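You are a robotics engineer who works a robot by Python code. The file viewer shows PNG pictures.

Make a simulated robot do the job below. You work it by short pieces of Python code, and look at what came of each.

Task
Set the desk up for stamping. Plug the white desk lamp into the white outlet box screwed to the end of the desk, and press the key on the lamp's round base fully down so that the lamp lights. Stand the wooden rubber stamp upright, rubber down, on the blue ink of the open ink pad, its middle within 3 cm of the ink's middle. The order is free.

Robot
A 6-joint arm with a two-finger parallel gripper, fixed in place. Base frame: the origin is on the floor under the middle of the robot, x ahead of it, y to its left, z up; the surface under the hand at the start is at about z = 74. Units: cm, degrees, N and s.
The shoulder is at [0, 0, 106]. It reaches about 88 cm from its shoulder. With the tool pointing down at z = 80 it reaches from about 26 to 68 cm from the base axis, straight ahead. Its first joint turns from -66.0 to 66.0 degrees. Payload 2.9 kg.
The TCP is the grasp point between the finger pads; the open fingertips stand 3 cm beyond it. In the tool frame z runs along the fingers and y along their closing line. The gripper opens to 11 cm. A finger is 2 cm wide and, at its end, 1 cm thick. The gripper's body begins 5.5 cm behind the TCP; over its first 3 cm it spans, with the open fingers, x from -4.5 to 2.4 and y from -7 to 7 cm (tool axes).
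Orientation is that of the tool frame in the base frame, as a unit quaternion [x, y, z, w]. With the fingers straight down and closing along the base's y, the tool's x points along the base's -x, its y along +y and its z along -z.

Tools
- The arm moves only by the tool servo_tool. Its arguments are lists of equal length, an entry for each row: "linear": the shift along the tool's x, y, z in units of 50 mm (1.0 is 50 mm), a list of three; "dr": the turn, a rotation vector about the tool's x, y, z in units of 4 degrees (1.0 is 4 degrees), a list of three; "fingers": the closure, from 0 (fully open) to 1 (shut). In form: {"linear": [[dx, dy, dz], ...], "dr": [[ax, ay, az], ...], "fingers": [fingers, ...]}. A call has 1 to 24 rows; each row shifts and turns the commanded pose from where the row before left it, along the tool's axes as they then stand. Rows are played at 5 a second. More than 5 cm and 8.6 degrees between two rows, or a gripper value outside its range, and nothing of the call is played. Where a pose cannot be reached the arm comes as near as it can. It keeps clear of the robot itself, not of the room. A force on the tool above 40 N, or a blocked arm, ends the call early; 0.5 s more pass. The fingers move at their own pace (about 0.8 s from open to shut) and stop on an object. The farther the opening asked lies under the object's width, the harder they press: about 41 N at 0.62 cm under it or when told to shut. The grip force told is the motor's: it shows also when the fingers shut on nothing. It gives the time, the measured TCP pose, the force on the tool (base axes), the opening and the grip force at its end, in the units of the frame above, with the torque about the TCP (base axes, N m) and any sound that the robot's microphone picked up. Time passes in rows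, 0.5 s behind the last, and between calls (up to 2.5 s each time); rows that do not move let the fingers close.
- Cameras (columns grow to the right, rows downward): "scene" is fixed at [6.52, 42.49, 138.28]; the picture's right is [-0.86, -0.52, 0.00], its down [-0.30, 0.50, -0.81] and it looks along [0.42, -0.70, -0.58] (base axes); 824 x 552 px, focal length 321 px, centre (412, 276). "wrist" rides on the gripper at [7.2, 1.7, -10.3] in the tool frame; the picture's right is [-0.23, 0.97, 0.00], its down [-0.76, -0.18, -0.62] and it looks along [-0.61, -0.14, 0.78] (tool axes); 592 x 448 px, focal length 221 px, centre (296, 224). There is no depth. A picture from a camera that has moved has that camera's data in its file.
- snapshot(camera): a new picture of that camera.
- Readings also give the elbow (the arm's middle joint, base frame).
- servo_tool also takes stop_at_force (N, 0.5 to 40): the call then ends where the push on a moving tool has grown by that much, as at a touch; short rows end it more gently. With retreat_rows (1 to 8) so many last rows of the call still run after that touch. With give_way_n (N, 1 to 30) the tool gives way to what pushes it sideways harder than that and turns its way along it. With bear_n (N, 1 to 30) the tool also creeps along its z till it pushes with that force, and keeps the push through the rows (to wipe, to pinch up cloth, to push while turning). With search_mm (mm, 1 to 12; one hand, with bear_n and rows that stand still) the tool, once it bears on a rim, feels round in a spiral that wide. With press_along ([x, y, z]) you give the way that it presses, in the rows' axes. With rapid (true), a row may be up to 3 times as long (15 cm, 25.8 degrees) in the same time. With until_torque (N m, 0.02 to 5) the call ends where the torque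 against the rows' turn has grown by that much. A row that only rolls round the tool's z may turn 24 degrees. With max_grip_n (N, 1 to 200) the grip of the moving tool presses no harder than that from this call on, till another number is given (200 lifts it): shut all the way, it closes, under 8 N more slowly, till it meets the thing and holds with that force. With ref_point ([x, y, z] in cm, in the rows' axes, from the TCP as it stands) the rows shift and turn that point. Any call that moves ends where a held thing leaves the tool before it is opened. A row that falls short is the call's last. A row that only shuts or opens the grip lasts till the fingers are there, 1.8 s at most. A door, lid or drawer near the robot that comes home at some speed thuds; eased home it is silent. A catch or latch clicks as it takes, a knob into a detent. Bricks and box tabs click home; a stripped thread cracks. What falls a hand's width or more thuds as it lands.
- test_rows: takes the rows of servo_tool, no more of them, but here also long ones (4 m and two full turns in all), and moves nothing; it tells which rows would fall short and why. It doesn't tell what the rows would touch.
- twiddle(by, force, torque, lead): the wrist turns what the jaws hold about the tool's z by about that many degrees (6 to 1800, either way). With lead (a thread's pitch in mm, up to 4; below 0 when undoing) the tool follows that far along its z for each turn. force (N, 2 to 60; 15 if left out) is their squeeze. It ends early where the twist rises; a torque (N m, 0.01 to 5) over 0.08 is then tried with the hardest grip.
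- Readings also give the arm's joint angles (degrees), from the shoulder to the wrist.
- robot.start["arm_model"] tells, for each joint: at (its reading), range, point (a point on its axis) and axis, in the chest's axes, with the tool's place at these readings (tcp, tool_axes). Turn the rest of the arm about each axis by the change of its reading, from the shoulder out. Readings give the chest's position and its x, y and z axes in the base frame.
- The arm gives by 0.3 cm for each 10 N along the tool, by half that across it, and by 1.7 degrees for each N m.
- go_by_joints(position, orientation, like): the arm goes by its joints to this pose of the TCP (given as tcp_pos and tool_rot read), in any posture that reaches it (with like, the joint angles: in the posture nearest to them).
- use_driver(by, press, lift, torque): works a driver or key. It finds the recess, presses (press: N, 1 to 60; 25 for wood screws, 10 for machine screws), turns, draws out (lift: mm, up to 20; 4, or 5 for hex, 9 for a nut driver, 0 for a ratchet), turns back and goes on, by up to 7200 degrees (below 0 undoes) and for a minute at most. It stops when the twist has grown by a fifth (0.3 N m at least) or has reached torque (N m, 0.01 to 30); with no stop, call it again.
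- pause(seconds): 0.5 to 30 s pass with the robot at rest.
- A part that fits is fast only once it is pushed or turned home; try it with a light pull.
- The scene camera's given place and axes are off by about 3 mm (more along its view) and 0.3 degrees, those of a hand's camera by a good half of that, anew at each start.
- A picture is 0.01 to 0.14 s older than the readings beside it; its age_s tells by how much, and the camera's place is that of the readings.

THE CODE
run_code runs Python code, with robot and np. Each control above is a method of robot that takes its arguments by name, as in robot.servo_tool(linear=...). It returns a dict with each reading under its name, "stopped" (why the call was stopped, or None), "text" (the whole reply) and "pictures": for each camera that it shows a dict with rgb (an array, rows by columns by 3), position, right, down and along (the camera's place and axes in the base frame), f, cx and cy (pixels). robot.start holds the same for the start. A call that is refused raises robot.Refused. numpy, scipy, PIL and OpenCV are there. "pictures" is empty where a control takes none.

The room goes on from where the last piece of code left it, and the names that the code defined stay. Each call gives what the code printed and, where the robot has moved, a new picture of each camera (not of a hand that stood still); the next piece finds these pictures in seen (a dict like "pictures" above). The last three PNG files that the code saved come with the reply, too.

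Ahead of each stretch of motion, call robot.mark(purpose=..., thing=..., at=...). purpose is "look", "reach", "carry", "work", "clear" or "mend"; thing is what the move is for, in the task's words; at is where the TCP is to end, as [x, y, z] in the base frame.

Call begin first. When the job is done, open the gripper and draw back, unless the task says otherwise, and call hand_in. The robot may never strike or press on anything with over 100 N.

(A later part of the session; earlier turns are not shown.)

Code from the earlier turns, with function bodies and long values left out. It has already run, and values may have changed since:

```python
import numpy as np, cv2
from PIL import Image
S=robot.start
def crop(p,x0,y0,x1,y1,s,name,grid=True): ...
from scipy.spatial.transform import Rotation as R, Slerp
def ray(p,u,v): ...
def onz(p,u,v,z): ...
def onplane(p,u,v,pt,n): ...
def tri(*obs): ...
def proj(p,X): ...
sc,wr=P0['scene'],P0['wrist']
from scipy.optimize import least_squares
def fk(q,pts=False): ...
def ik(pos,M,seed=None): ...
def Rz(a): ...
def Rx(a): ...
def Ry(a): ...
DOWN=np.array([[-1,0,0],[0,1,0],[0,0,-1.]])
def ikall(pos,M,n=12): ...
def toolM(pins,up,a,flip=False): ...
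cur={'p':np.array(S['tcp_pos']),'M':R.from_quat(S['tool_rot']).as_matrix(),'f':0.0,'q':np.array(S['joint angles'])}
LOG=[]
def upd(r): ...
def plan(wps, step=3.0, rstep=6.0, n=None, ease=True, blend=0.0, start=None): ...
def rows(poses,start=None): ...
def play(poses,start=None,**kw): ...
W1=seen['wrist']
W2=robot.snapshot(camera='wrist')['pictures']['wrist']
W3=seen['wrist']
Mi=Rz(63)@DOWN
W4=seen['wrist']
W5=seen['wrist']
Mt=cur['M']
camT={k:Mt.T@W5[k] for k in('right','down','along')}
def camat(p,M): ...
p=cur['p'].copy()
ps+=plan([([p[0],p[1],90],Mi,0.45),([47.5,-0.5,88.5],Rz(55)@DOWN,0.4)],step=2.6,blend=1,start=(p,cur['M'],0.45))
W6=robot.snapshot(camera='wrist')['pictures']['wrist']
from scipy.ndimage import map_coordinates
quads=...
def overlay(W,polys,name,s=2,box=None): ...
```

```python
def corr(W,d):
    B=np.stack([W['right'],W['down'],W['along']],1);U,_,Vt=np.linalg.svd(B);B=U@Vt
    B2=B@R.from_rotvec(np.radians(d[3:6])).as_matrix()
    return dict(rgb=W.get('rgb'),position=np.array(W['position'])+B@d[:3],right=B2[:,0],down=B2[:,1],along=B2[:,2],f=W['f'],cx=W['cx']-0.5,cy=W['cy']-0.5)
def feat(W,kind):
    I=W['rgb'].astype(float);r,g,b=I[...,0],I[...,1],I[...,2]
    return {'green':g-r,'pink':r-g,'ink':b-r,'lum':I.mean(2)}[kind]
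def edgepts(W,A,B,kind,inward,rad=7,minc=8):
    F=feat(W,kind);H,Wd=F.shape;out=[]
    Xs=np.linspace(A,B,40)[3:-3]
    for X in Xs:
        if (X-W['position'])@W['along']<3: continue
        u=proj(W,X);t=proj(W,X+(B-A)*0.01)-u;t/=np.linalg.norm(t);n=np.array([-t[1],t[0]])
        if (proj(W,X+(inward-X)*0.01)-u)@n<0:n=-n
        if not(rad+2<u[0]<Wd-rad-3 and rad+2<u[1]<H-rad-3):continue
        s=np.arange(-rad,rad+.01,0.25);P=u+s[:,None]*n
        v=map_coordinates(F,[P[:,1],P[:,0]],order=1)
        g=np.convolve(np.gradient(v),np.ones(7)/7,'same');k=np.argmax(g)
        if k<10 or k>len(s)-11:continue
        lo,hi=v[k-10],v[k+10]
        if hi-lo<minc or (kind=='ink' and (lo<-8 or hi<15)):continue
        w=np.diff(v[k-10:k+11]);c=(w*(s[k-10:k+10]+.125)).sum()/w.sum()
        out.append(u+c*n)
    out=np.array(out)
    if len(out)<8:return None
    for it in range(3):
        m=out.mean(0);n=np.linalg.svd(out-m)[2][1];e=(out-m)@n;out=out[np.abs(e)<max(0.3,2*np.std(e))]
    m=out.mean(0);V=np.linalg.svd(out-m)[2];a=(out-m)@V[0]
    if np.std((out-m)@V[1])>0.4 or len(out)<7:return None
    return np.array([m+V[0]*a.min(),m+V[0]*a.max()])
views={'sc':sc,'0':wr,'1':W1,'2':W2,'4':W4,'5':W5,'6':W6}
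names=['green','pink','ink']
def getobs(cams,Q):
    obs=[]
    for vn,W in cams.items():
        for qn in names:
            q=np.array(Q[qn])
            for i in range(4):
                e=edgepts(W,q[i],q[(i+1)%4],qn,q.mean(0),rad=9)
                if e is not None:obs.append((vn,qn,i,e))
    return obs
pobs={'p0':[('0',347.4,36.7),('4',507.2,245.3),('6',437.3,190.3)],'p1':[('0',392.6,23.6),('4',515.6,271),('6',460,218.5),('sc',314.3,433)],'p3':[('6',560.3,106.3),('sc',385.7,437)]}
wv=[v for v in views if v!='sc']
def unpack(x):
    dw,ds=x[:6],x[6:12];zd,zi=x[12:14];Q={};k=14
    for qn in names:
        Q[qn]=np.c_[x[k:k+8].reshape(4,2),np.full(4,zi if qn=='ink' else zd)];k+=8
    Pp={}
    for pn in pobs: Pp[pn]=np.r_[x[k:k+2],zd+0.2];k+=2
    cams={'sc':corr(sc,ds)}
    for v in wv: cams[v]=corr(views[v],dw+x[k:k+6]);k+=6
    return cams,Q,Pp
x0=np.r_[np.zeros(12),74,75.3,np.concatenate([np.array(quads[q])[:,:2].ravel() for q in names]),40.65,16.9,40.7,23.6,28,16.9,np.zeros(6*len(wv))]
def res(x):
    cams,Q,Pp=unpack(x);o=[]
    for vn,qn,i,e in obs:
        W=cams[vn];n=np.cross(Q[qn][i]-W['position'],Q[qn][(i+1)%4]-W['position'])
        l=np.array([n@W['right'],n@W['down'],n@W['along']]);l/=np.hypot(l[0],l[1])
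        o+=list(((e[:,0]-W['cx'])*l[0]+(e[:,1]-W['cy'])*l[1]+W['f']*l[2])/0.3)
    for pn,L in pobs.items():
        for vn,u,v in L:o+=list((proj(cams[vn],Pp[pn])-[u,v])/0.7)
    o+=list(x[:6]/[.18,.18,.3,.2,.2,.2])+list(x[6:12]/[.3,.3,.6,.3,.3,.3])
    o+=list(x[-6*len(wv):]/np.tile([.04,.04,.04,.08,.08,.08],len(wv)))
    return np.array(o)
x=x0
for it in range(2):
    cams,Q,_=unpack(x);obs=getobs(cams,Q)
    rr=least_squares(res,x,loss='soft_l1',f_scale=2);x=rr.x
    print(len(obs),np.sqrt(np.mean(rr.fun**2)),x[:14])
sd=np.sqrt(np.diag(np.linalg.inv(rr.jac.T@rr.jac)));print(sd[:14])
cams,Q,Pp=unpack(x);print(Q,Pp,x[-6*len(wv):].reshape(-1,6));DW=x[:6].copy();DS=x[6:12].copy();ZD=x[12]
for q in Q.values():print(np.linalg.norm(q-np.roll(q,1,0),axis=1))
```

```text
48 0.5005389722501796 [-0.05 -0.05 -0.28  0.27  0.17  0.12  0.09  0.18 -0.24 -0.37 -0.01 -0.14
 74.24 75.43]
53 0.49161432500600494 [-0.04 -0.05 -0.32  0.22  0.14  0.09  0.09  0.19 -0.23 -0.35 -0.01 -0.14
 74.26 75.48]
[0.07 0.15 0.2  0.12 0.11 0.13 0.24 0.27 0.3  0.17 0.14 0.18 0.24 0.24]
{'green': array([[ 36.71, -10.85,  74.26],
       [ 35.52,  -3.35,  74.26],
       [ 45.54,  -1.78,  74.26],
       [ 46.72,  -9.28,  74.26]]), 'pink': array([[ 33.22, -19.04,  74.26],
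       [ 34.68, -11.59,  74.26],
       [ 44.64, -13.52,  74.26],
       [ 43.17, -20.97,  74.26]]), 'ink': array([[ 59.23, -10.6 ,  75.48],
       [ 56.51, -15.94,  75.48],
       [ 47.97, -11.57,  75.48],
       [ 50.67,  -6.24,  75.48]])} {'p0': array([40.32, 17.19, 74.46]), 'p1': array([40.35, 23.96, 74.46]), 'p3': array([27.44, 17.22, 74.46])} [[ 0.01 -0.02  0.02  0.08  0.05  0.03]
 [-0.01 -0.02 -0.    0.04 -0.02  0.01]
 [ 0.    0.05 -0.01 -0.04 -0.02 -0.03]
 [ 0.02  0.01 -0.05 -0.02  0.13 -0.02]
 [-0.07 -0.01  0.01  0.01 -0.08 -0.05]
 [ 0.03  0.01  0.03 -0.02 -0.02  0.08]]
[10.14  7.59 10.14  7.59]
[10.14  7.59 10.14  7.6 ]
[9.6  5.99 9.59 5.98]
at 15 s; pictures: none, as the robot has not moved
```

```python
C6,C4,C5,C0,CS=cams['6'],cams['4'],cams['5'],cams['0'],cams['sc']
def blob(W,u,v,r=7):
    I=W['rgb'].astype(float).mean(2);u0,v0=int(round(u)),int(round(v));P=I[v0-r:v0+r+1,u0-r:u0+r+1]
    w=np.clip(np.median(P)*0.85-P,0,None);yy,xx=np.mgrid[v0-r:v0+r+1,u0-r:u0+r+1]
    return (w*xx).sum()/w.sum(),(w*yy).sum()/w.sum()
h1,h2=blob(W6,521.7,181.5),blob(W6,545.3,167.5);print(h1,h2)
for y in (16.6,16.9,17.2):
    a,b=[onplane(C6,*h,[0,y,0],[0,1,0]) for h in(h1,h2)];print(y,a,b,np.linalg.norm(a-b),[onplane(C6,*h,[0,y,0],[0,1,0]) for h in[(462,185),(519.5,229),(545,128.5)]])
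print('faceplate low corner',tri((C6,463,185),(C4,539.5,247),(C0,349,15.5)))
print('top corner',tri((C6,520,229),(CS,339.5,384.3)))
print('screws',onz(C6,453,198.5,74.5),onz(C6,559,130,74.5),onz(C0,365.5,24.5,74.5),onz(CS,374.5,447,74.5))
# rounded box silhouettes
from scipy.spatial import ConvexHull
sph=np.array([[np.cos(a)*np.cos(b),np.sin(a)*np.cos(b),np.sin(b)] for a in np.linspace(0,2*np.pi,25)[:-1] for b in np.linspace(-np.pi/2,np.pi/2,13)])
sg=np.array([[i,j,k] for i in(-1,1) for j in(-1,1) for k in(-1,1)])
def boxpts(c,M,h,rad): return (c+((sg*(np.array(h)-rad))[:,None]+sph[None]*rad).reshape(-1,3)@M.T)
def hulld(W,pts,uv):
    H=ConvexHull(proj(W,pts));return (np.array(uv)@H.equations[:,:2].T+H.equations[:,2]).max(1)
def hullpoly(W,pts): return pts[ConvexHull(proj(W,pts)).vertices]
sil={'6':[(383,132.2),(378,133.5),(375,137),(372,144),(368,155),(364.5,164),(365,169),(370,173.8),(378,176.3),(388,179),(395,180.3),(399.5,177.5),(404,168),(409,158),(414,147.5),(412,142),(407,139.5),(389,133.8)],
'4':[(490,196),(485,197.5),(478,204.5),(470,213.5),(464,222),(464.5,227),(470,231.5),(476,235),(486,238.5),(496,241.7),(501,239.5),(511,229),(520,220),(524.7,214.5),(521,210.5),(499,199.3)],
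'0':[(286.5,48.5),(283,52),(275,60.5),(271.7,65),(275,72),(281,80.5),(287,86.3),(294,81),(300,74.5),(302.3,70),(297,61.5),(291.5,53.5)],
'sc':[(354,353.5),(360,354.6),(366,355.5),(367.8,358),(366.5,368),(365,372.3),(358,371),(352,370),(349.8,365),(351,359)]}
def pM(x): return Rz(x[3])@Ry(x[4])@Rx(x[5])
def res2(x):
    pts=boxpts(x[:3],pM(x),x[6:9],x[9])
    return np.r_[np.concatenate([hulld(cams[v],pts,uv) for v,uv in sil.items()]),(x[9]-.4)/.1,x[5]/2]
rr=least_squares(res2,[42.3,6.7,77.2,28,0,0,2,1.7,1.1,.4],diff_step=None,x_scale=[1,1,1,20,20,20,1,1,1,1]);xp=rr.x;print(xp,np.std(rr.fun),np.sqrt(np.diag(np.linalg.inv(rr.jac.T@rr.jac)))*.4)
pts=boxpts(xp[:3],pM(xp),xp[6:9],xp[9])
pins=[[xp[:3]+pM(xp)@[0,s*.95,-xp[8]],xp[:3]+pM(xp)@[0,s*.95,-xp[8]-1.9]] for s in(-1,1)];print(np.array(pins))
ims=[]
for v in ('6','4','5','sc'):
    u=proj(cams[v],xp[:3]).astype(int);h=40 if v!='sc' else 20
    ims.append(overlay(cams[v],[hullpoly(cams[v],pts)]+pins,None,280//h,(u[0]-h,u[1]-h,u[0]+h,u[1]+h)))
Image.fromarray(np.vstack([np.hstack(ims[:2]),np.hstack(ims[2:])])).save('a.png')
def enh(W,box,s,name,lo=None,hi=None):
    x0,y0,x1,y1=box;I=W['rgb'].astype(float);P=I[y0:y1,x0:x1];lo=P.min() if lo is None else lo;hi=P.max() if hi is None else hi
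    crop({'rgb':np.clip((I-lo)/(hi-lo)*255,0,255).astype(np.uint8)},x0,y0,x1,y1,s,name)
enh(W5,(450,185,520,245),14,'b.png',40,140)
```

```text
(np.float64(521.7501934069712), np.float64(181.7627648601023)) (np.float64(545.4629509674148), np.float64(167.7126106589311))
16.6 [34.99 16.6  80.58] [33.13 16.6  80.58] 1.8660868473073513 [array([38.23, 16.6 , 76.73]), array([38.09, 16.6 , 84.7 ]), array([30.11, 16.6 , 76.51])]
16.9 [34.9  16.9  80.33] [33.01 16.9  80.33] 1.891249378250656 [array([38.18, 16.9 , 76.43]), array([38.03, 16.9 , 84.5 ]), array([29.95, 16.9 , 76.21])]
17.2 [34.81 17.2  80.08] [32.89 17.2  80.08] 1.9164119091939464 [array([38.14, 17.2 , 76.12]), array([37.98, 17.2 , 84.31]), array([29.79, 17.2 , 75.9 ])]
faceplate low corner (array([38.02, 17.31, 76.1 ]), array([0.03, 0.02, 0.01]))
top corner (array([37.92, 17.27, 84.27]), array([0.03, 0.03]))
screws [39.51 19.94 74.5 ] [28.1  19.88 74.5 ] [39.51 19.97 74.5 ] [28.29 19.92 74.5 ]
[41.99  7.17 77.22 28.06 -7.81 -0.12  1.94  1.72  1.16  0.45] 0.3874407201932129 [0.01 0.01 0.02 0.53 0.72 0.69 0.01 0.02 0.03 0.03]
[[[42.57  6.4  76.07]
  [42.8   6.52 74.19]]

 [[41.68  8.08 76.06]
  [41.91  8.2  74.18]]]
at 15 s; pictures: a.png, b.png
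```

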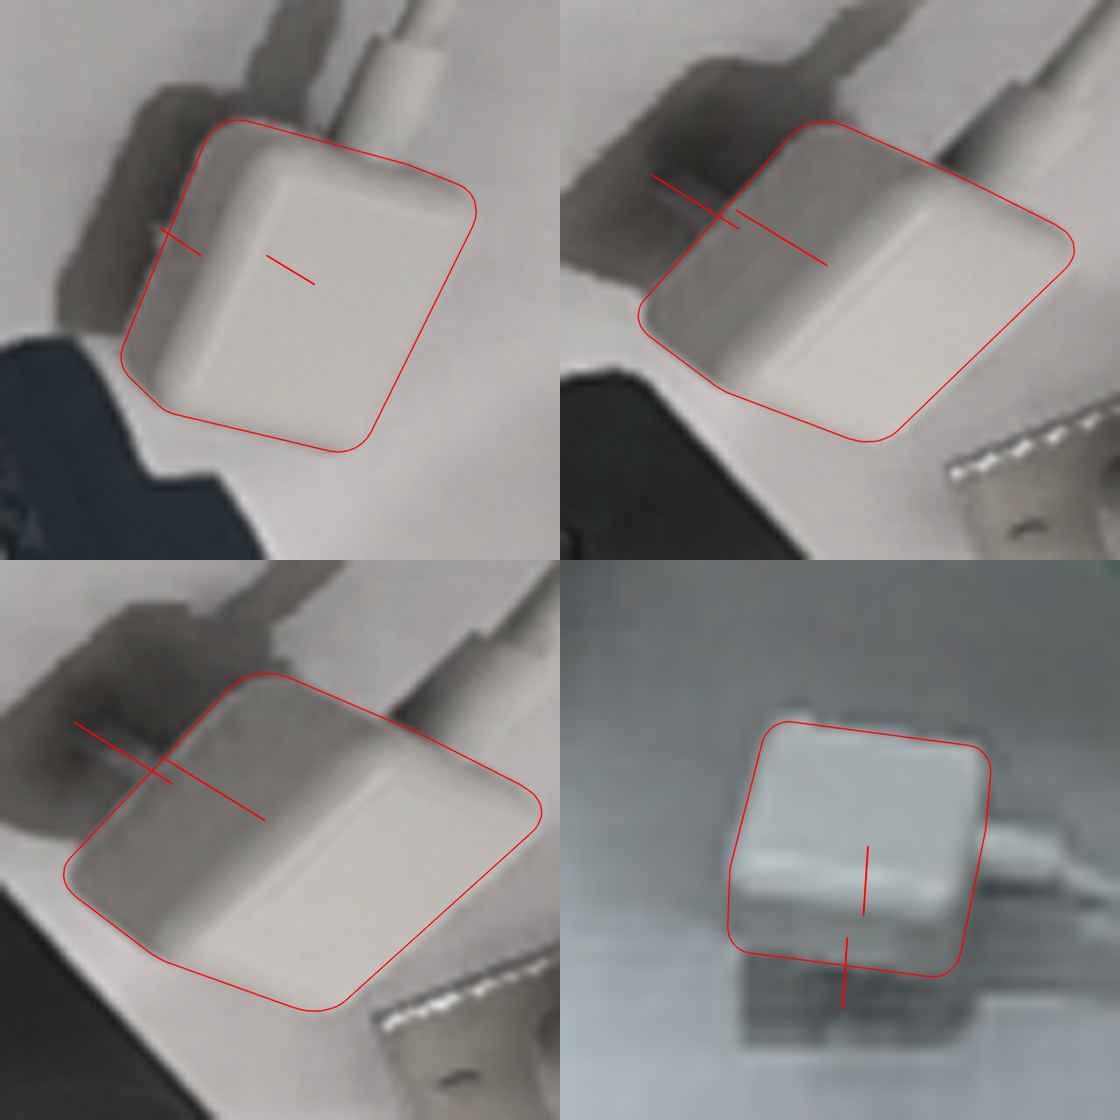

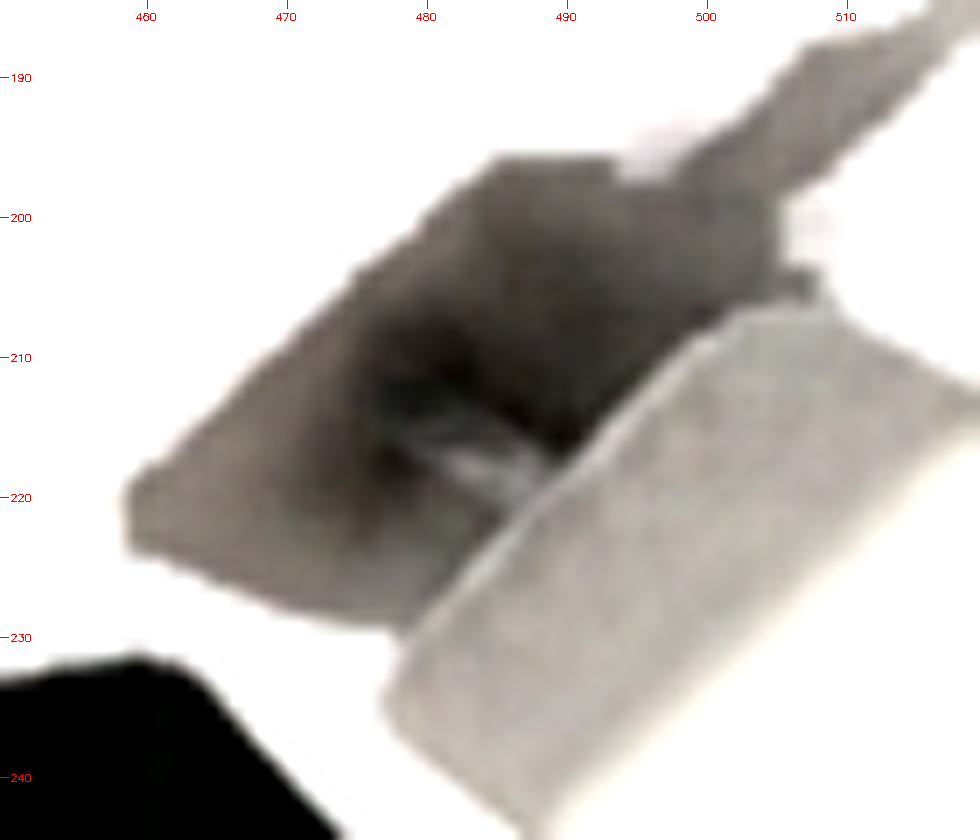

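```python
A=38
def grasp_from(xp):
    Mp=pM(xp);Mg=toolM(-Mp[:,2],Mp[:,0],A,True)
    tip=xp[:3]+0.35*Mg[:,2]-0.35*Mp[:,0]
    return tip-3*Mg[:,2],Mg
pg,Mg=grasp_from(xp);print(pg,Mg,ik(pg,Mg,cur['q']))
pre=pg-4.5*Mg[:,2]
ps=plan([(pre-2*Mg[:,2],Mg,0.45),(pre,Mg,0.48)],step=2.5,blend=1)
print(robot.test_rows(**rows(ps))['text'])
robot.mark(purpose='reach',thing='plug of the white desk lamp',at=pg.tolist())
r=play(ps)
W7=robot.snapshot(camera='wrist')['pictures']['wrist'];C7=corr(W7,DW)
def fingers(p,M,w):
    return [[p+M@[x,s*w/2,z] for x,z in[(-1,-2),(-1,3),(1,3),(1,-2)]] for s in(-1,1)]
_=overlay(C7,[hullpoly(C7,pts)]+fingers(cur['p'],cur['M'],r['width']),'a.png',7,(220,100,380,250))
crop(W7,255,115,335,195,12,'b.png')
```

```text
[42.85  7.64 79.46] [[-0.76 -0.47 -0.44]
 [-0.41  0.88 -0.24]
 [ 0.5  -0.   -0.86]] (array([-15.1 ,  61.22,   0.  ,  85.21,  14.28,  62.38, -23.89]), np.float64(3.305853513484308e-15))
every row is in reach
time: 17.4 | tcp_pos: [44.76, 8.87, 83.29] | tool_rot: [-0.235, 0.936, -0.065, -0.254] | force: [0.0, 0.3, 1.1] | ft_torque: [0.02, 0.02, 0.07] | width: 5.7 | grip_force: 0.1 | joint angles: [-16.1, 59.1, 0.0, 80.3, 17.8, 69.4, -27.2] | joints allow a turn about the tool's z of: [200.0, -140.0] | stopped: None
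at 17 s; pictures: scene, wrist, a.png, b.png
```

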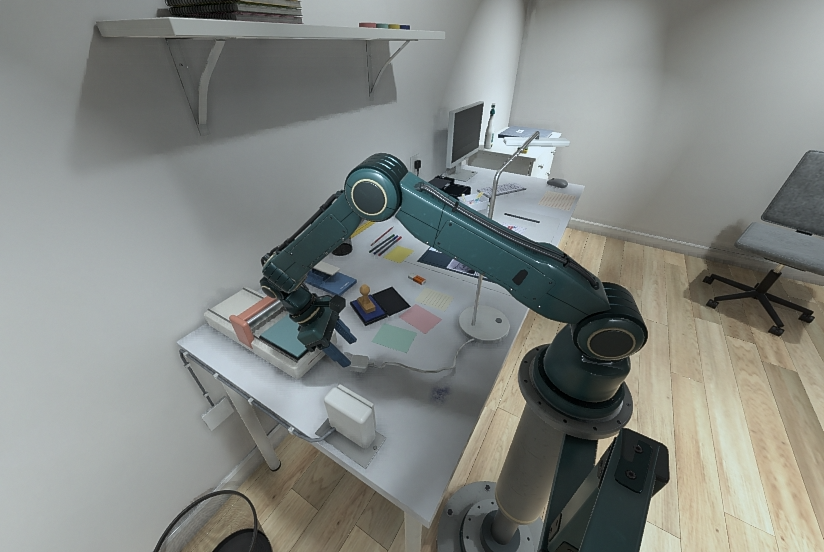

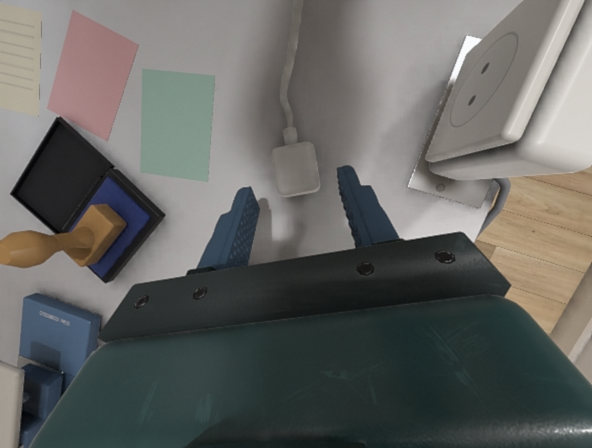

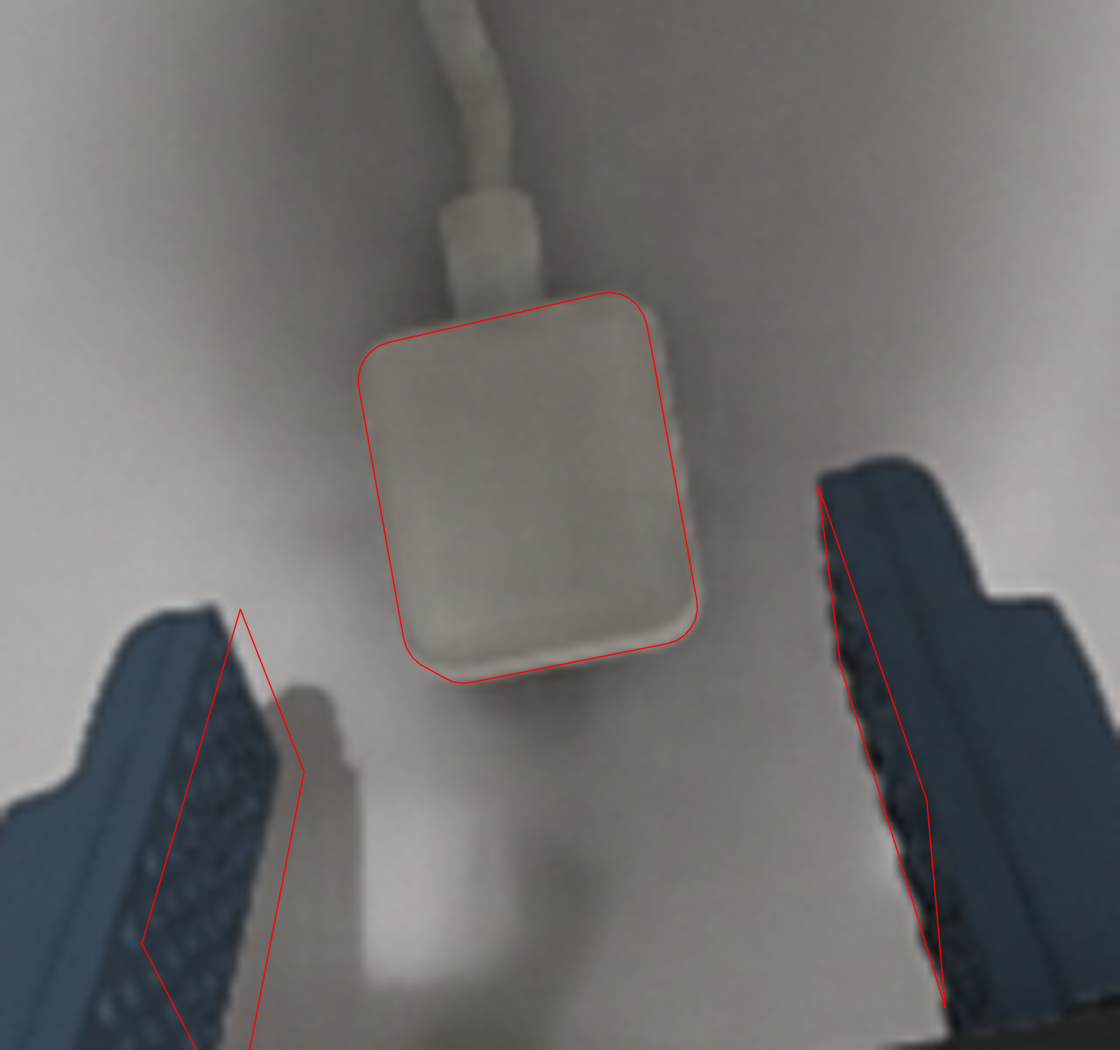

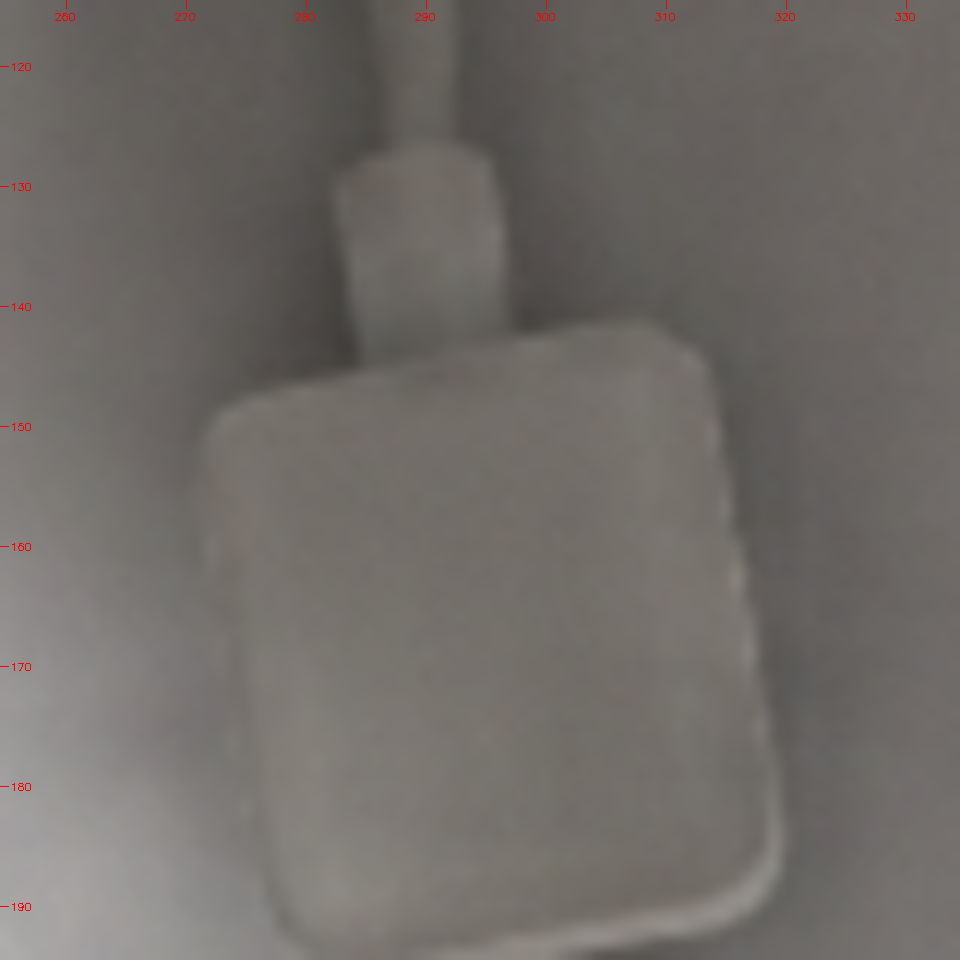

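```python
views['7']=W7;wv.append('7');x=np.r_[x,np.zeros(6)]
for it in range(2):
    cams,Q,_=unpack(x);obs=getobs(cams,Q)
    rr=least_squares(res,x,loss='soft_l1',f_scale=2);x=rr.x
print(len(obs),np.sqrt(np.mean(rr.fun**2)),x[:14],x[-6:])
cams,Q,Pp=unpack(x);DW=x[:6].copy();DS=x[6:12].copy();ZD=x[12];C6,C7,CS=cams['6'],cams['7'],cams['sc']
g1,g2=blob(W7,472,100),blob(W7,485,68)
print(tri((C6,*h1),(C7,*g1)),tri((C6,*h2),(C7,*g2)))
sil['7']=[(272,150),(277,147),(283,145.6),(300,142),(308,141.2),(313.5,145),(315.5,155),(317.7,169),(320,183),(318,190),(310,192.7),(300,194.5),(278,191),(275.5,180),(271.5,158)]
rr=least_squares(res2,xp,x_scale=[1,1,1,20,20,20,1,1,1,1]);xp=rr.x;print(xp,np.std(rr.fun))
pg,Mg=grasp_from(xp);pg=pg+0.08*Mg[:,1]
robot.mark(purpose='reach',thing='plug of the white desk lamp',at=pg.tolist())
r=play(plan([(pg,Mg,0.56)],step=1.3))
W8=robot.snapshot(camera='wrist')['pictures']['wrist'];C8=corr(W8,DW)
pts=boxpts(xp[:3],pM(xp),xp[6:9],xp[9])
_=overlay(C8,[hullpoly(C8,pts)]+fingers(cur['p'],cur['M'],r['width']),'a.png',7,(220,100,380,250))
```

```text
65 0.5367729920862367 [ 0.01 -0.06 -0.39  0.24  0.12  0.01  0.15  0.21 -0.42 -0.33 -0.01 -0.18
 74.23 75.48] [-0.02  0.01 -0.02  0.03 -0.01  0.  ]
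(array([34.78, 17.01, 80.24]), array([0.02, 0.02])) (array([32.88, 17.02, 80.23]), array([0.02, 0.02]))
[41.9   7.21 77.19 27.51 -8.38  0.    1.97  1.76  1.15  0.48] 0.41738925986123754
time: 19.0 | tcp_pos: [42.72, 7.59, 79.46] | tool_rot: [-0.227, 0.94, -0.061, -0.246] | force: [-0.3, 0.1, -0.4] | ft_torque: [0.01, 0.03, -0.03] | width: 4.96 | grip_force: 0.1 | joint angles: [-14.7, 60.6, 0.0, 86.3, 12.9, 61.2, -22.3] | joints allow a turn about the tool's z of: [190.0, -150.0] | stopped: None
at 19 s; pictures: scene, wrist, a.png
```

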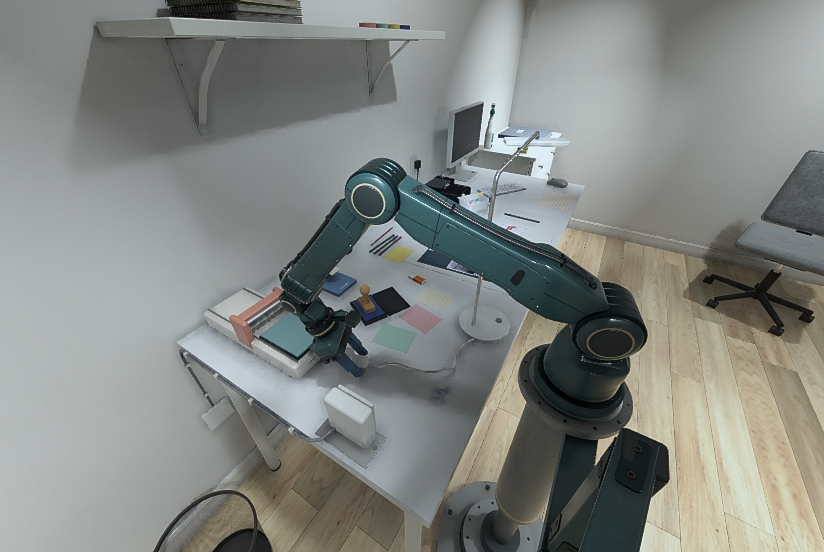

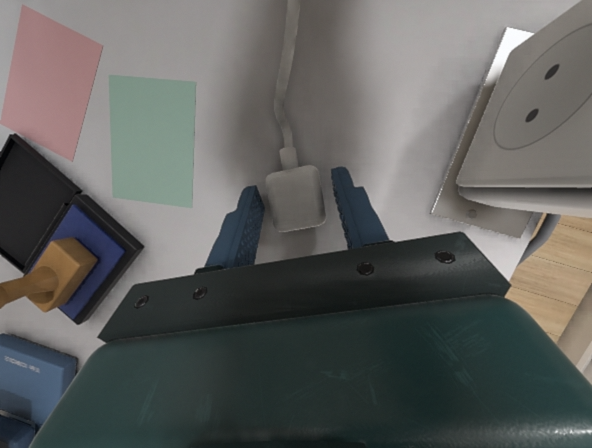

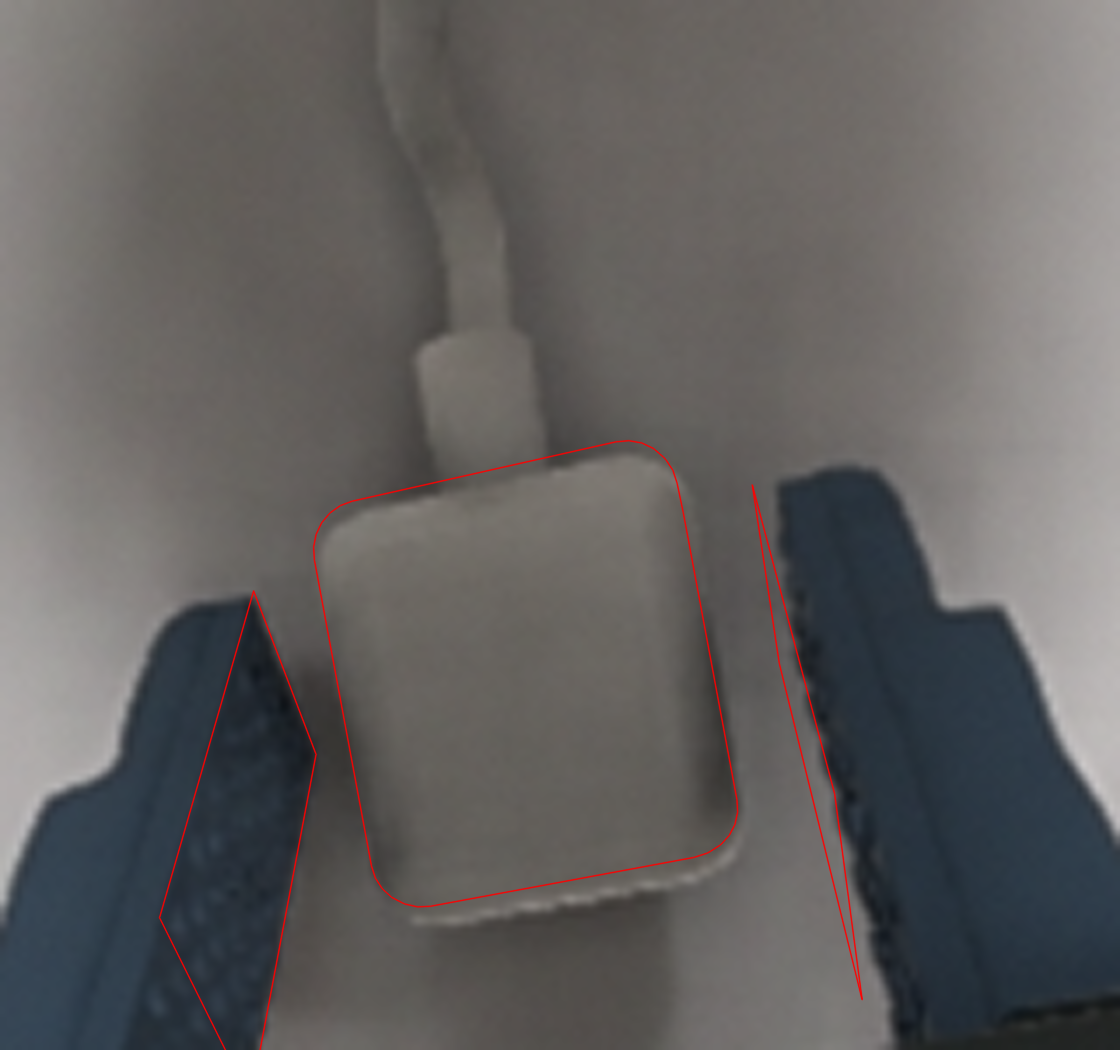

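```python
r=play([(cur['p'],cur['M'],1.0)],max_grip_n=45)
W9=robot.snapshot(camera='wrist')['pictures']['wrist']
def addview(n,W):
    global x,obs,cams,Q,Pp,DW,DS,ZD
    views[n]=W;wv.append(n);x=np.r_[x,np.zeros(6)]
    for it in range(2):
        cams,Q,_=unpack(x);obs=getobs(cams,Q)
        rr=least_squares(res,x,loss='soft_l1',f_scale=2);x=rr.x
    print(len(obs),np.sqrt(np.mean(rr.fun**2)),x[:14],x[-6:])
    cams,Q,Pp=unpack(x);DW=x[:6].copy();DS=x[6:12].copy();ZD=x[12]
addview('8',W8);addview('9',W9)
enh(W8,(250,140,345,240),10,'a.png',50,150);enh(W9,(250,140,345,240),10,'b.png',30,150)
Image.fromarray(np.hstack([overlay(cams[v],[hullpoly(cams[v],pts)],None,7,(250,140,345,240)) for v in '89'])).save('c.png')
```

```text
time: 19.8 | tcp_pos: [42.73, 7.59, 79.49] | tool_rot: [-0.227, 0.94, -0.061, -0.246] | force: [-0.2, 0.2, 1.0] | mean force: [-0.05, -0.23, 0.32] | ft_torque: [0.02, 0.0, -0.01] | width: 3.5 | grip_force: 40.8 | joint angles: [-14.8, 60.6, 0.0, 86.3, 12.9, 61.2, -22.3] | joints allow a turn about the tool's z of: [190.0, -150.0] | stopped: None
77 0.5824250053593526 [-0.   -0.09 -0.3   0.28  0.15  0.02  0.16  0.25 -0.44 -0.36 -0.02 -0.18
 74.13 75.38] [-0.05 -0.03  0.01  0.09  0.04 -0.  ]
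89 0.590903980856587 [ 0.   -0.11 -0.26  0.3   0.17  0.01  0.16  0.27 -0.46 -0.37 -0.02 -0.19
 74.07 75.32] [-0.04 -0.02  0.    0.05  0.03 -0.  ]
at 20 s; pictures: scene, wrist, a.png, b.png, c.png
```

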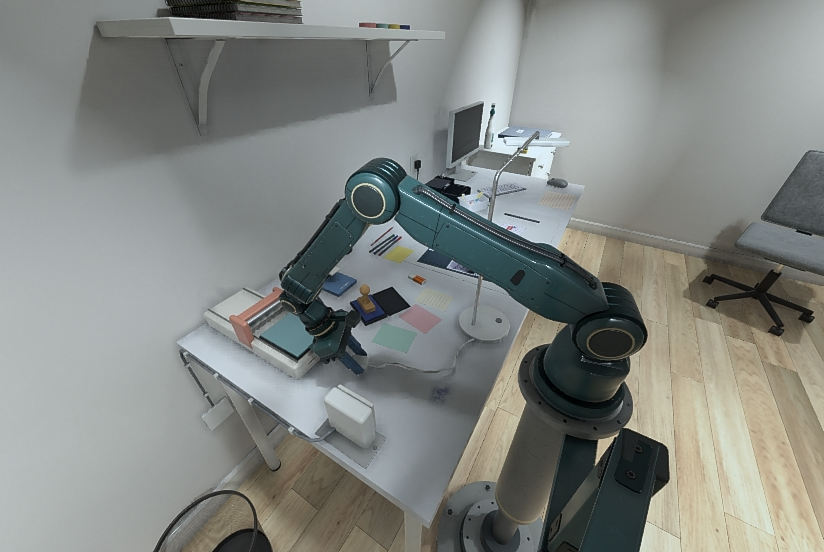

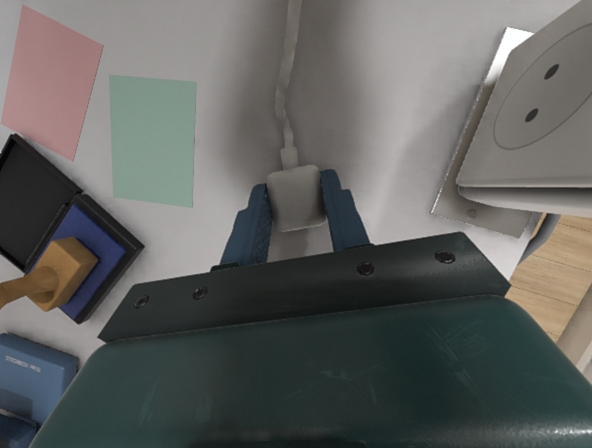

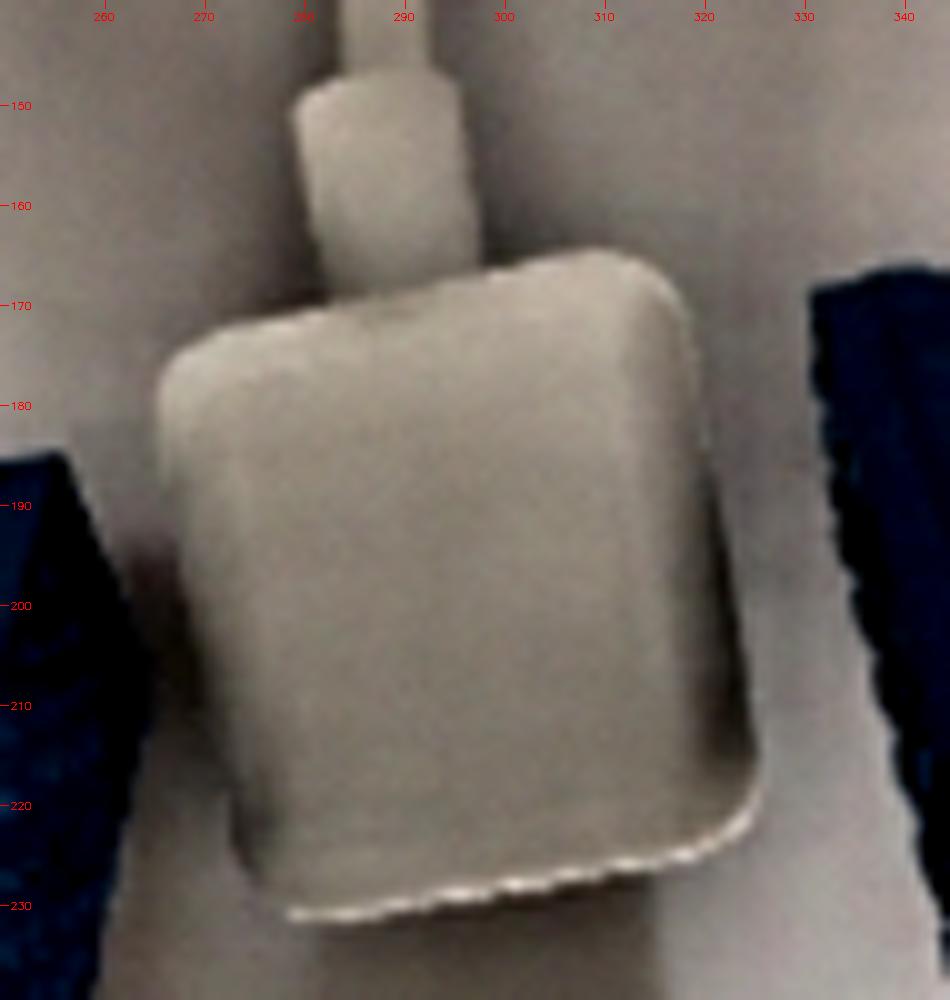

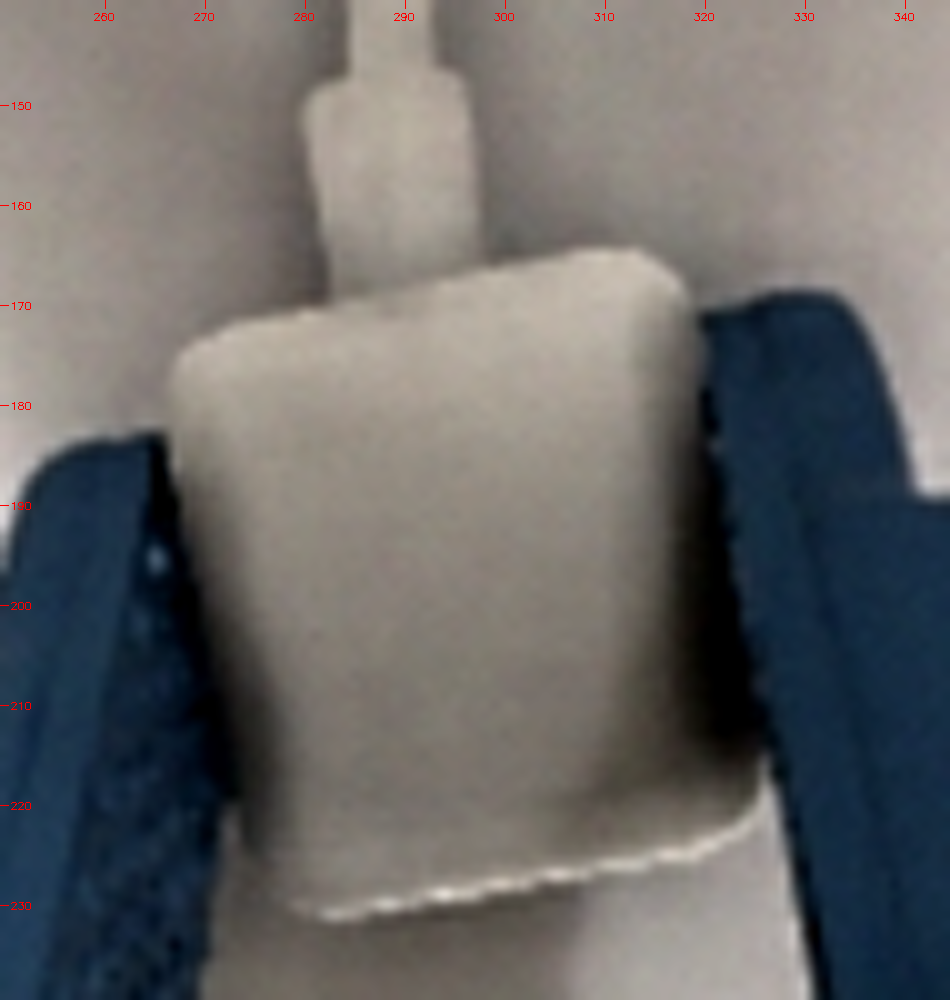

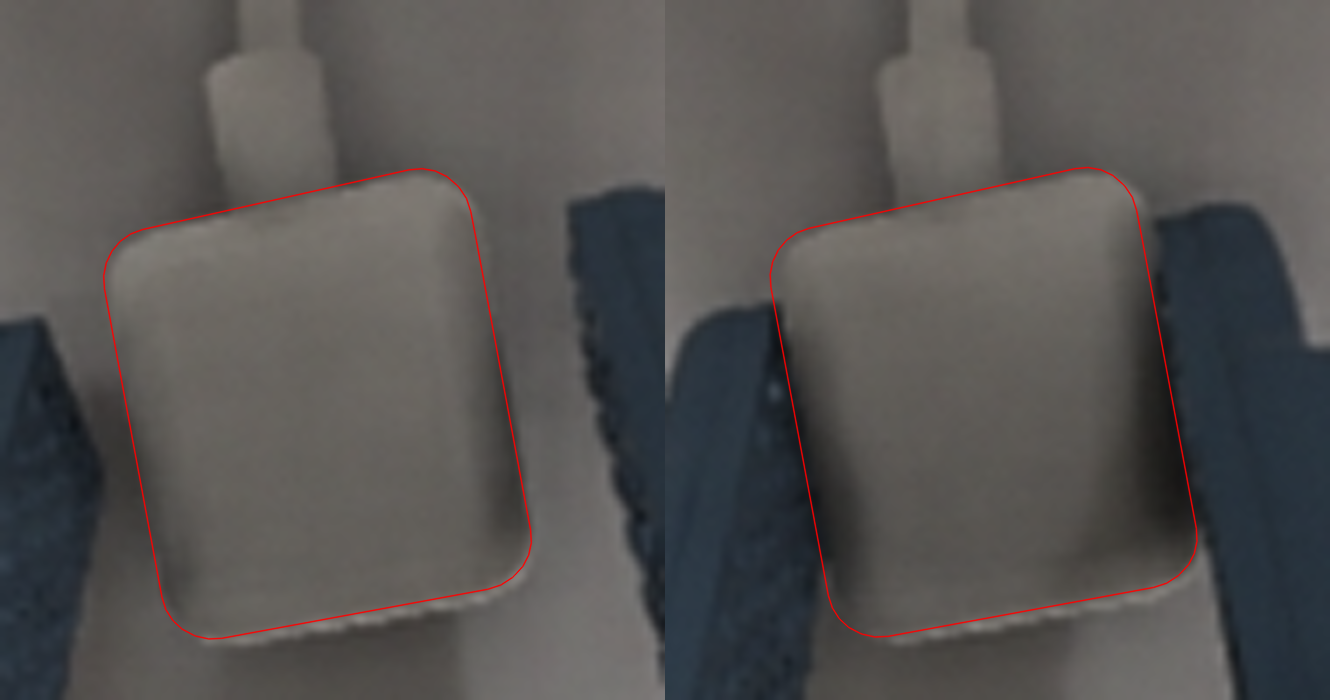

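```python
sil['8']=[(265.2,179),(267,174.5),(272,172),(281,170.1),(299,166.2),(309,164.2),(315,166),(318.3,171),(320.3,184),(323,200),(325.7,216),(324.5,222),(319,225.6),(300,229),(283,231.8),(276,229.5),(272.7,222),(266,186)]
rr=least_squares(res2,xp,x_scale=[1,1,1,20,20,20,1,1,1,1]);xp=rr.x;print(xp,np.std(rr.fun))
Mp=pM(xp)
tipm=xp[:3]+Mp@[0,-.95,-xp[8]-1.9];print('pin tip',tipm,proj(cams['5'],tipm),proj(cams['5'],xp[:3]+Mp@[0,-.95,-xp[8]-.5]))
print('relief end',Mp.T@(tri((cams['8'],287,148.5),(cams['6'],405,121.5),(cams['4'],521,193),(cams['sc'],373.3,364))[0]-xp[:3]))
k1,k2=blob(W8,531.5,115,10),blob(W8,552,71,10)
H1=tri((cams['6'],*h1),(cams['7'],*g1),(cams['8'],*k1));H2=tri((cams['6'],*h2),(cams['7'],*g2),(cams['8'],*k2));print(H1,H2,Pp)
HC=(H1[0]+H2[0])/2
s9=[(266.1,179),(268,174.2),(273,171.8),(281,170.1),(299,166.2),(310,164.1),(316,166),(319,170),(325.7,220),(320,225.4),(300,229),(284,231.8),(277,229.7),(273.5,222)]
def res3(d):
    y=xp.copy();y[:2]+=d[:2];y[3]+=d[2];return hulld(cams['9'],boxpts(y[:3],pM(y),y[6:9],y[9]),s9)
d=least_squares(res3,[0.01,0.01,0.1]).x;print(d)
x9=xp.copy();x9[:2]+=d[:2];x9[3]+=d[2]
def Bof(C): return np.stack([C['right'],C['down'],C['along']],1)
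pc_cam=Bof(cams['9']).T@(x9[:3]-cams['9']['position']);pM_cam=Bof(cams['9']).T@pM(x9)
# mean corrected camera in the tool frame
rs={'0':S,'1':LOG[0],'2':LOG[1],'4':LOG[3],'5':LOG[4],'6':LOG[5],'7':LOG[6],'8':LOG[7],'9':LOG[8]}
T=[];Rr=[]
for v,r_ in rs.items():
    M=R.from_quat(r_['tool_rot']).as_matrix();T.append(M.T@(cams[v]['position']-r_['tcp_pos']));Rr.append(M.T@Bof(cams[v]))
cT=np.mean(T,0);cR=R.from_matrix(Rr).mean().as_matrix();print(cT,np.std(T,0))
pc_t=cT+cR@pc_cam;pM_t=cR@pM_cam;print(pc_t,np.round(pM_t,3).tolist(),np.degrees(np.arccos(-pM_t[2,2])))
Mplug_ins=np.stack([[0,0,1.],np.cross([0,-1.,0],[0,0,1.]),[0,-1.,0]],1)
Mins=Mplug_ins@pM_t.T
def tcp_for(gap,off=(0,0,0)): # gap: pin tips to face
    return HC+np.array(off)+[0,-(gap+1.9+xp[8]),0]-Mins@pc_t
print(Mins,tcp_for(1),ik(tcp_for(1),Mins,cur['q']))
c0=cur['p']+cur['M']@pc_t
sl=Slerp([0,1],R.from_matrix([cur['M'],Mins]))
cw=[(c0+[-0.3,0,3.5],sl(0.04).as_matrix(),1),([35.5,8.8,81.3],sl(0.85).as_matrix(),1),(tcp_for(3)+Mins@pc_t,Mins,1),(tcp_for(1.0)+Mins@pc_t,Mins,1)]
ps=[(p-M@pc_t,M,f) for p,M,f in plan(cw,step=1.6,rstep=6.5,blend=1,start=(c0,cur['M'],1))]
print(len(ps));q=cur['q']
for p,M,f in ps[::2]:
    q,e=ik(p,M,q);print(p,q.round(),round(e,2),'cam',p+M@cT)
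print(robot.test_rows(**rows(ps))['text'])
```

```text
[41.91  7.24 77.04 27.29 -7.28 -0.9   2.    1.77  1.16  0.51] 0.4611123301496298
pin tip [42.71  6.53 74.03] [477.35 212.59] [487.54 219.12]
relief end [-3.4  -0.04  0.28]
(array([34.77, 17.08, 80.1 ]), array([0.02, 0.02, 0.04])) (array([32.86, 17.08, 80.09]), array([0.02, 0.03, 0.04])) {'p0': array([40.22, 17.26, 74.27]), 'p1': array([40.24, 24.05, 74.27]), 'p3': array([27.28, 17.31, 74.27])}
[ 0.01  0.05 -0.68]
[  7.48   1.76 -10.55] [0.09 0.07 0.06]
[-0.52  0.06  2.56] [[-0.803, -0.018, 0.596], [-0.011, 1.0, 0.016], [-0.596, 0.006, -0.803]] 36.58538896152309
[[ 0.02 -1.   -0.01]
 [-0.6  -0.02  0.8 ]
 [-0.8  -0.01 -0.6 ]] [33.91 10.66 81.2 ] (array([  17.06,   59.2 ,    0.  ,  124.37,  -51.47,   11.76, -104.32]), np.float64(8.214158956636966e-12))
21
[42.67  7.58 80.01] [-15.  60.   0.  87.  13.  61. -22.] 0.0 cam [40.59  8.45 92.86]
[42.31  7.5  82.36] [-14.  55.   0.  91.  10.  59. -24.] 0.0 cam [39.84  7.69 95.17]
[41.3   7.39 83.19] [-12.  50.   0. 100.   3.  50. -27.] 0.0 cam [37.87  5.57 95.64]
[40.13  7.24 83.29] [ -8.  46.   0. 108.  -4.  38. -34.] 0.0 cam [35.86  3.05 94.89]
[39.01  7.09 83.32] [ -4.  43.   0. 115. -11.  28. -43.] 0.0 cam [34.28  0.61 93.61]
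[37.94  6.93 83.27] [  2.  43.   0. 120. -19.  20. -55.] 0.0 cam [33.15 -1.61 91.89]
[36.94  6.81 83.15] [  8.  44.   0. 123. -28.  15. -68.] 0.0 cam [32.48 -3.49 89.8 ]
[36.01  6.72 82.98] [ 14.  48.   0. 125. -36.  13. -82.] 0.0 cam [32.25 -4.95 87.45]
[34.97  7.29 82.34] [ 18.  53.   0. 125. -45.  14. -95.] 0.0 cam [32.27 -5.28 84.54]
[34.    9.22 81.31] [  19.   59.    0.  124.  -51.   14. -104.] 0.0 cam [32.33 -3.71 81.74]
[33.91 10.66 81.2 ] [  17.   59.    0.  124.  -51.   12. -104.] 0.0 cam [32.35 -2.29 81.46]
every row is in reach
at 20 s; pictures: scene, wrist
```

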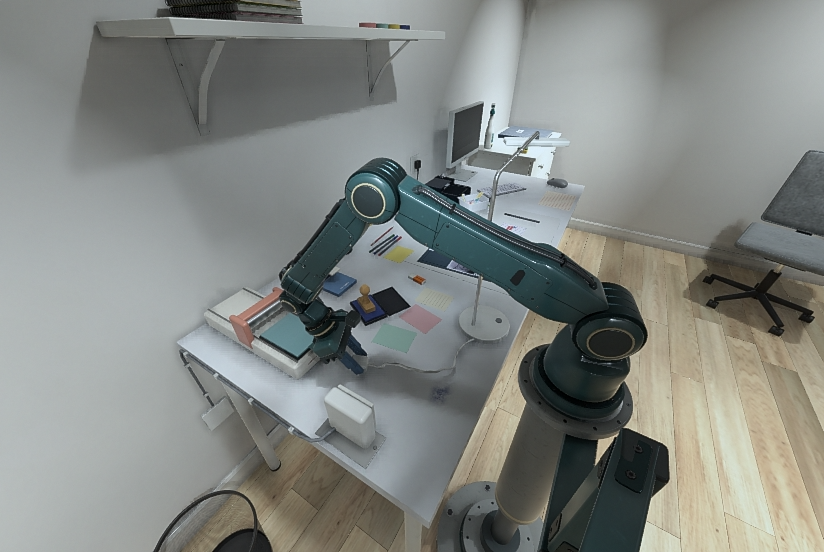

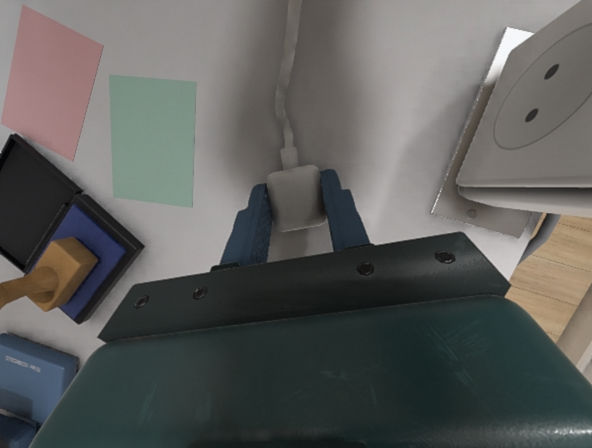

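```python
CS=cams['sc']
cordpx=[(373.3,364),(379.5,367.5),(385,362.3),(398,363),(410,367.5),(424,370.5),(437,370.3),(443,367.8),(452,367),(454,361),(457,351),(462,345),(468,340.7),(473.5,338.7)]
for z in (74.5,76,77):
    P=np.array([onz(CS,*uv,z) for uv in cordpx]);print(z,np.linalg.norm(np.diff(P,axis=0),axis=1).sum(),P[[0,5,8,10,-1]].round(1).tolist(),np.linalg.norm(P[-1]-[33.8,15.7,76.7]))
for W,L in [(cams['6'],[(416,96),(445,86),(475,72),(510,47),(540,22),(563,1)]),(cams['0'],[(260,32),(256,15),(253,1)]),(cams['7'],[(284,92),(290,65),(296,30),(298,1)])]:
    print([onz(W,*uv,76.5).round(1).tolist() for uv in L])
crop(sc,360,310,500,400,8,'a.png')
```

```text
74.5 32.706034736243296 [[40.2, 4.2, 74.5], [28.7, -0.6, 74.5], [23.4, -5.0, 74.5], [24.4, -10.2, 74.5], [22.4, -16.3, 74.5]] 34.07759034762132
76 31.937473828131566 [[39.4, 5.1, 76.0], [28.1, 0.4, 76.0], [23.0, -3.9, 76.0], [24.0, -9.0, 76.0], [22.0, -15.0, 76.0]] 32.841639781233184
77 31.425099889390413 [[38.9, 5.7, 77.0], [27.8, 1.1, 77.0], [22.7, -3.2, 77.0], [23.7, -8.1, 77.0], [21.8, -14.0, 77.0]] 32.06630778108613
[[37.0, 4.6, 76.5], [34.9, 5.8, 76.5], [32.8, 6.7, 76.5], [30.2, 7.1, 76.5], [28.2, 7.1, 76.5], [26.7, 7.0, 76.5]]
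[[36.8, 4.4, 76.5], [34.9, 4.5, 76.5], [33.5, 4.5, 76.5]]
[[36.1, 4.3, 76.5], [34.0, 4.2, 76.5], [31.4, 3.9, 76.5], [29.4, 3.5, 76.5]]
at 20 s; pictures: a.png
```

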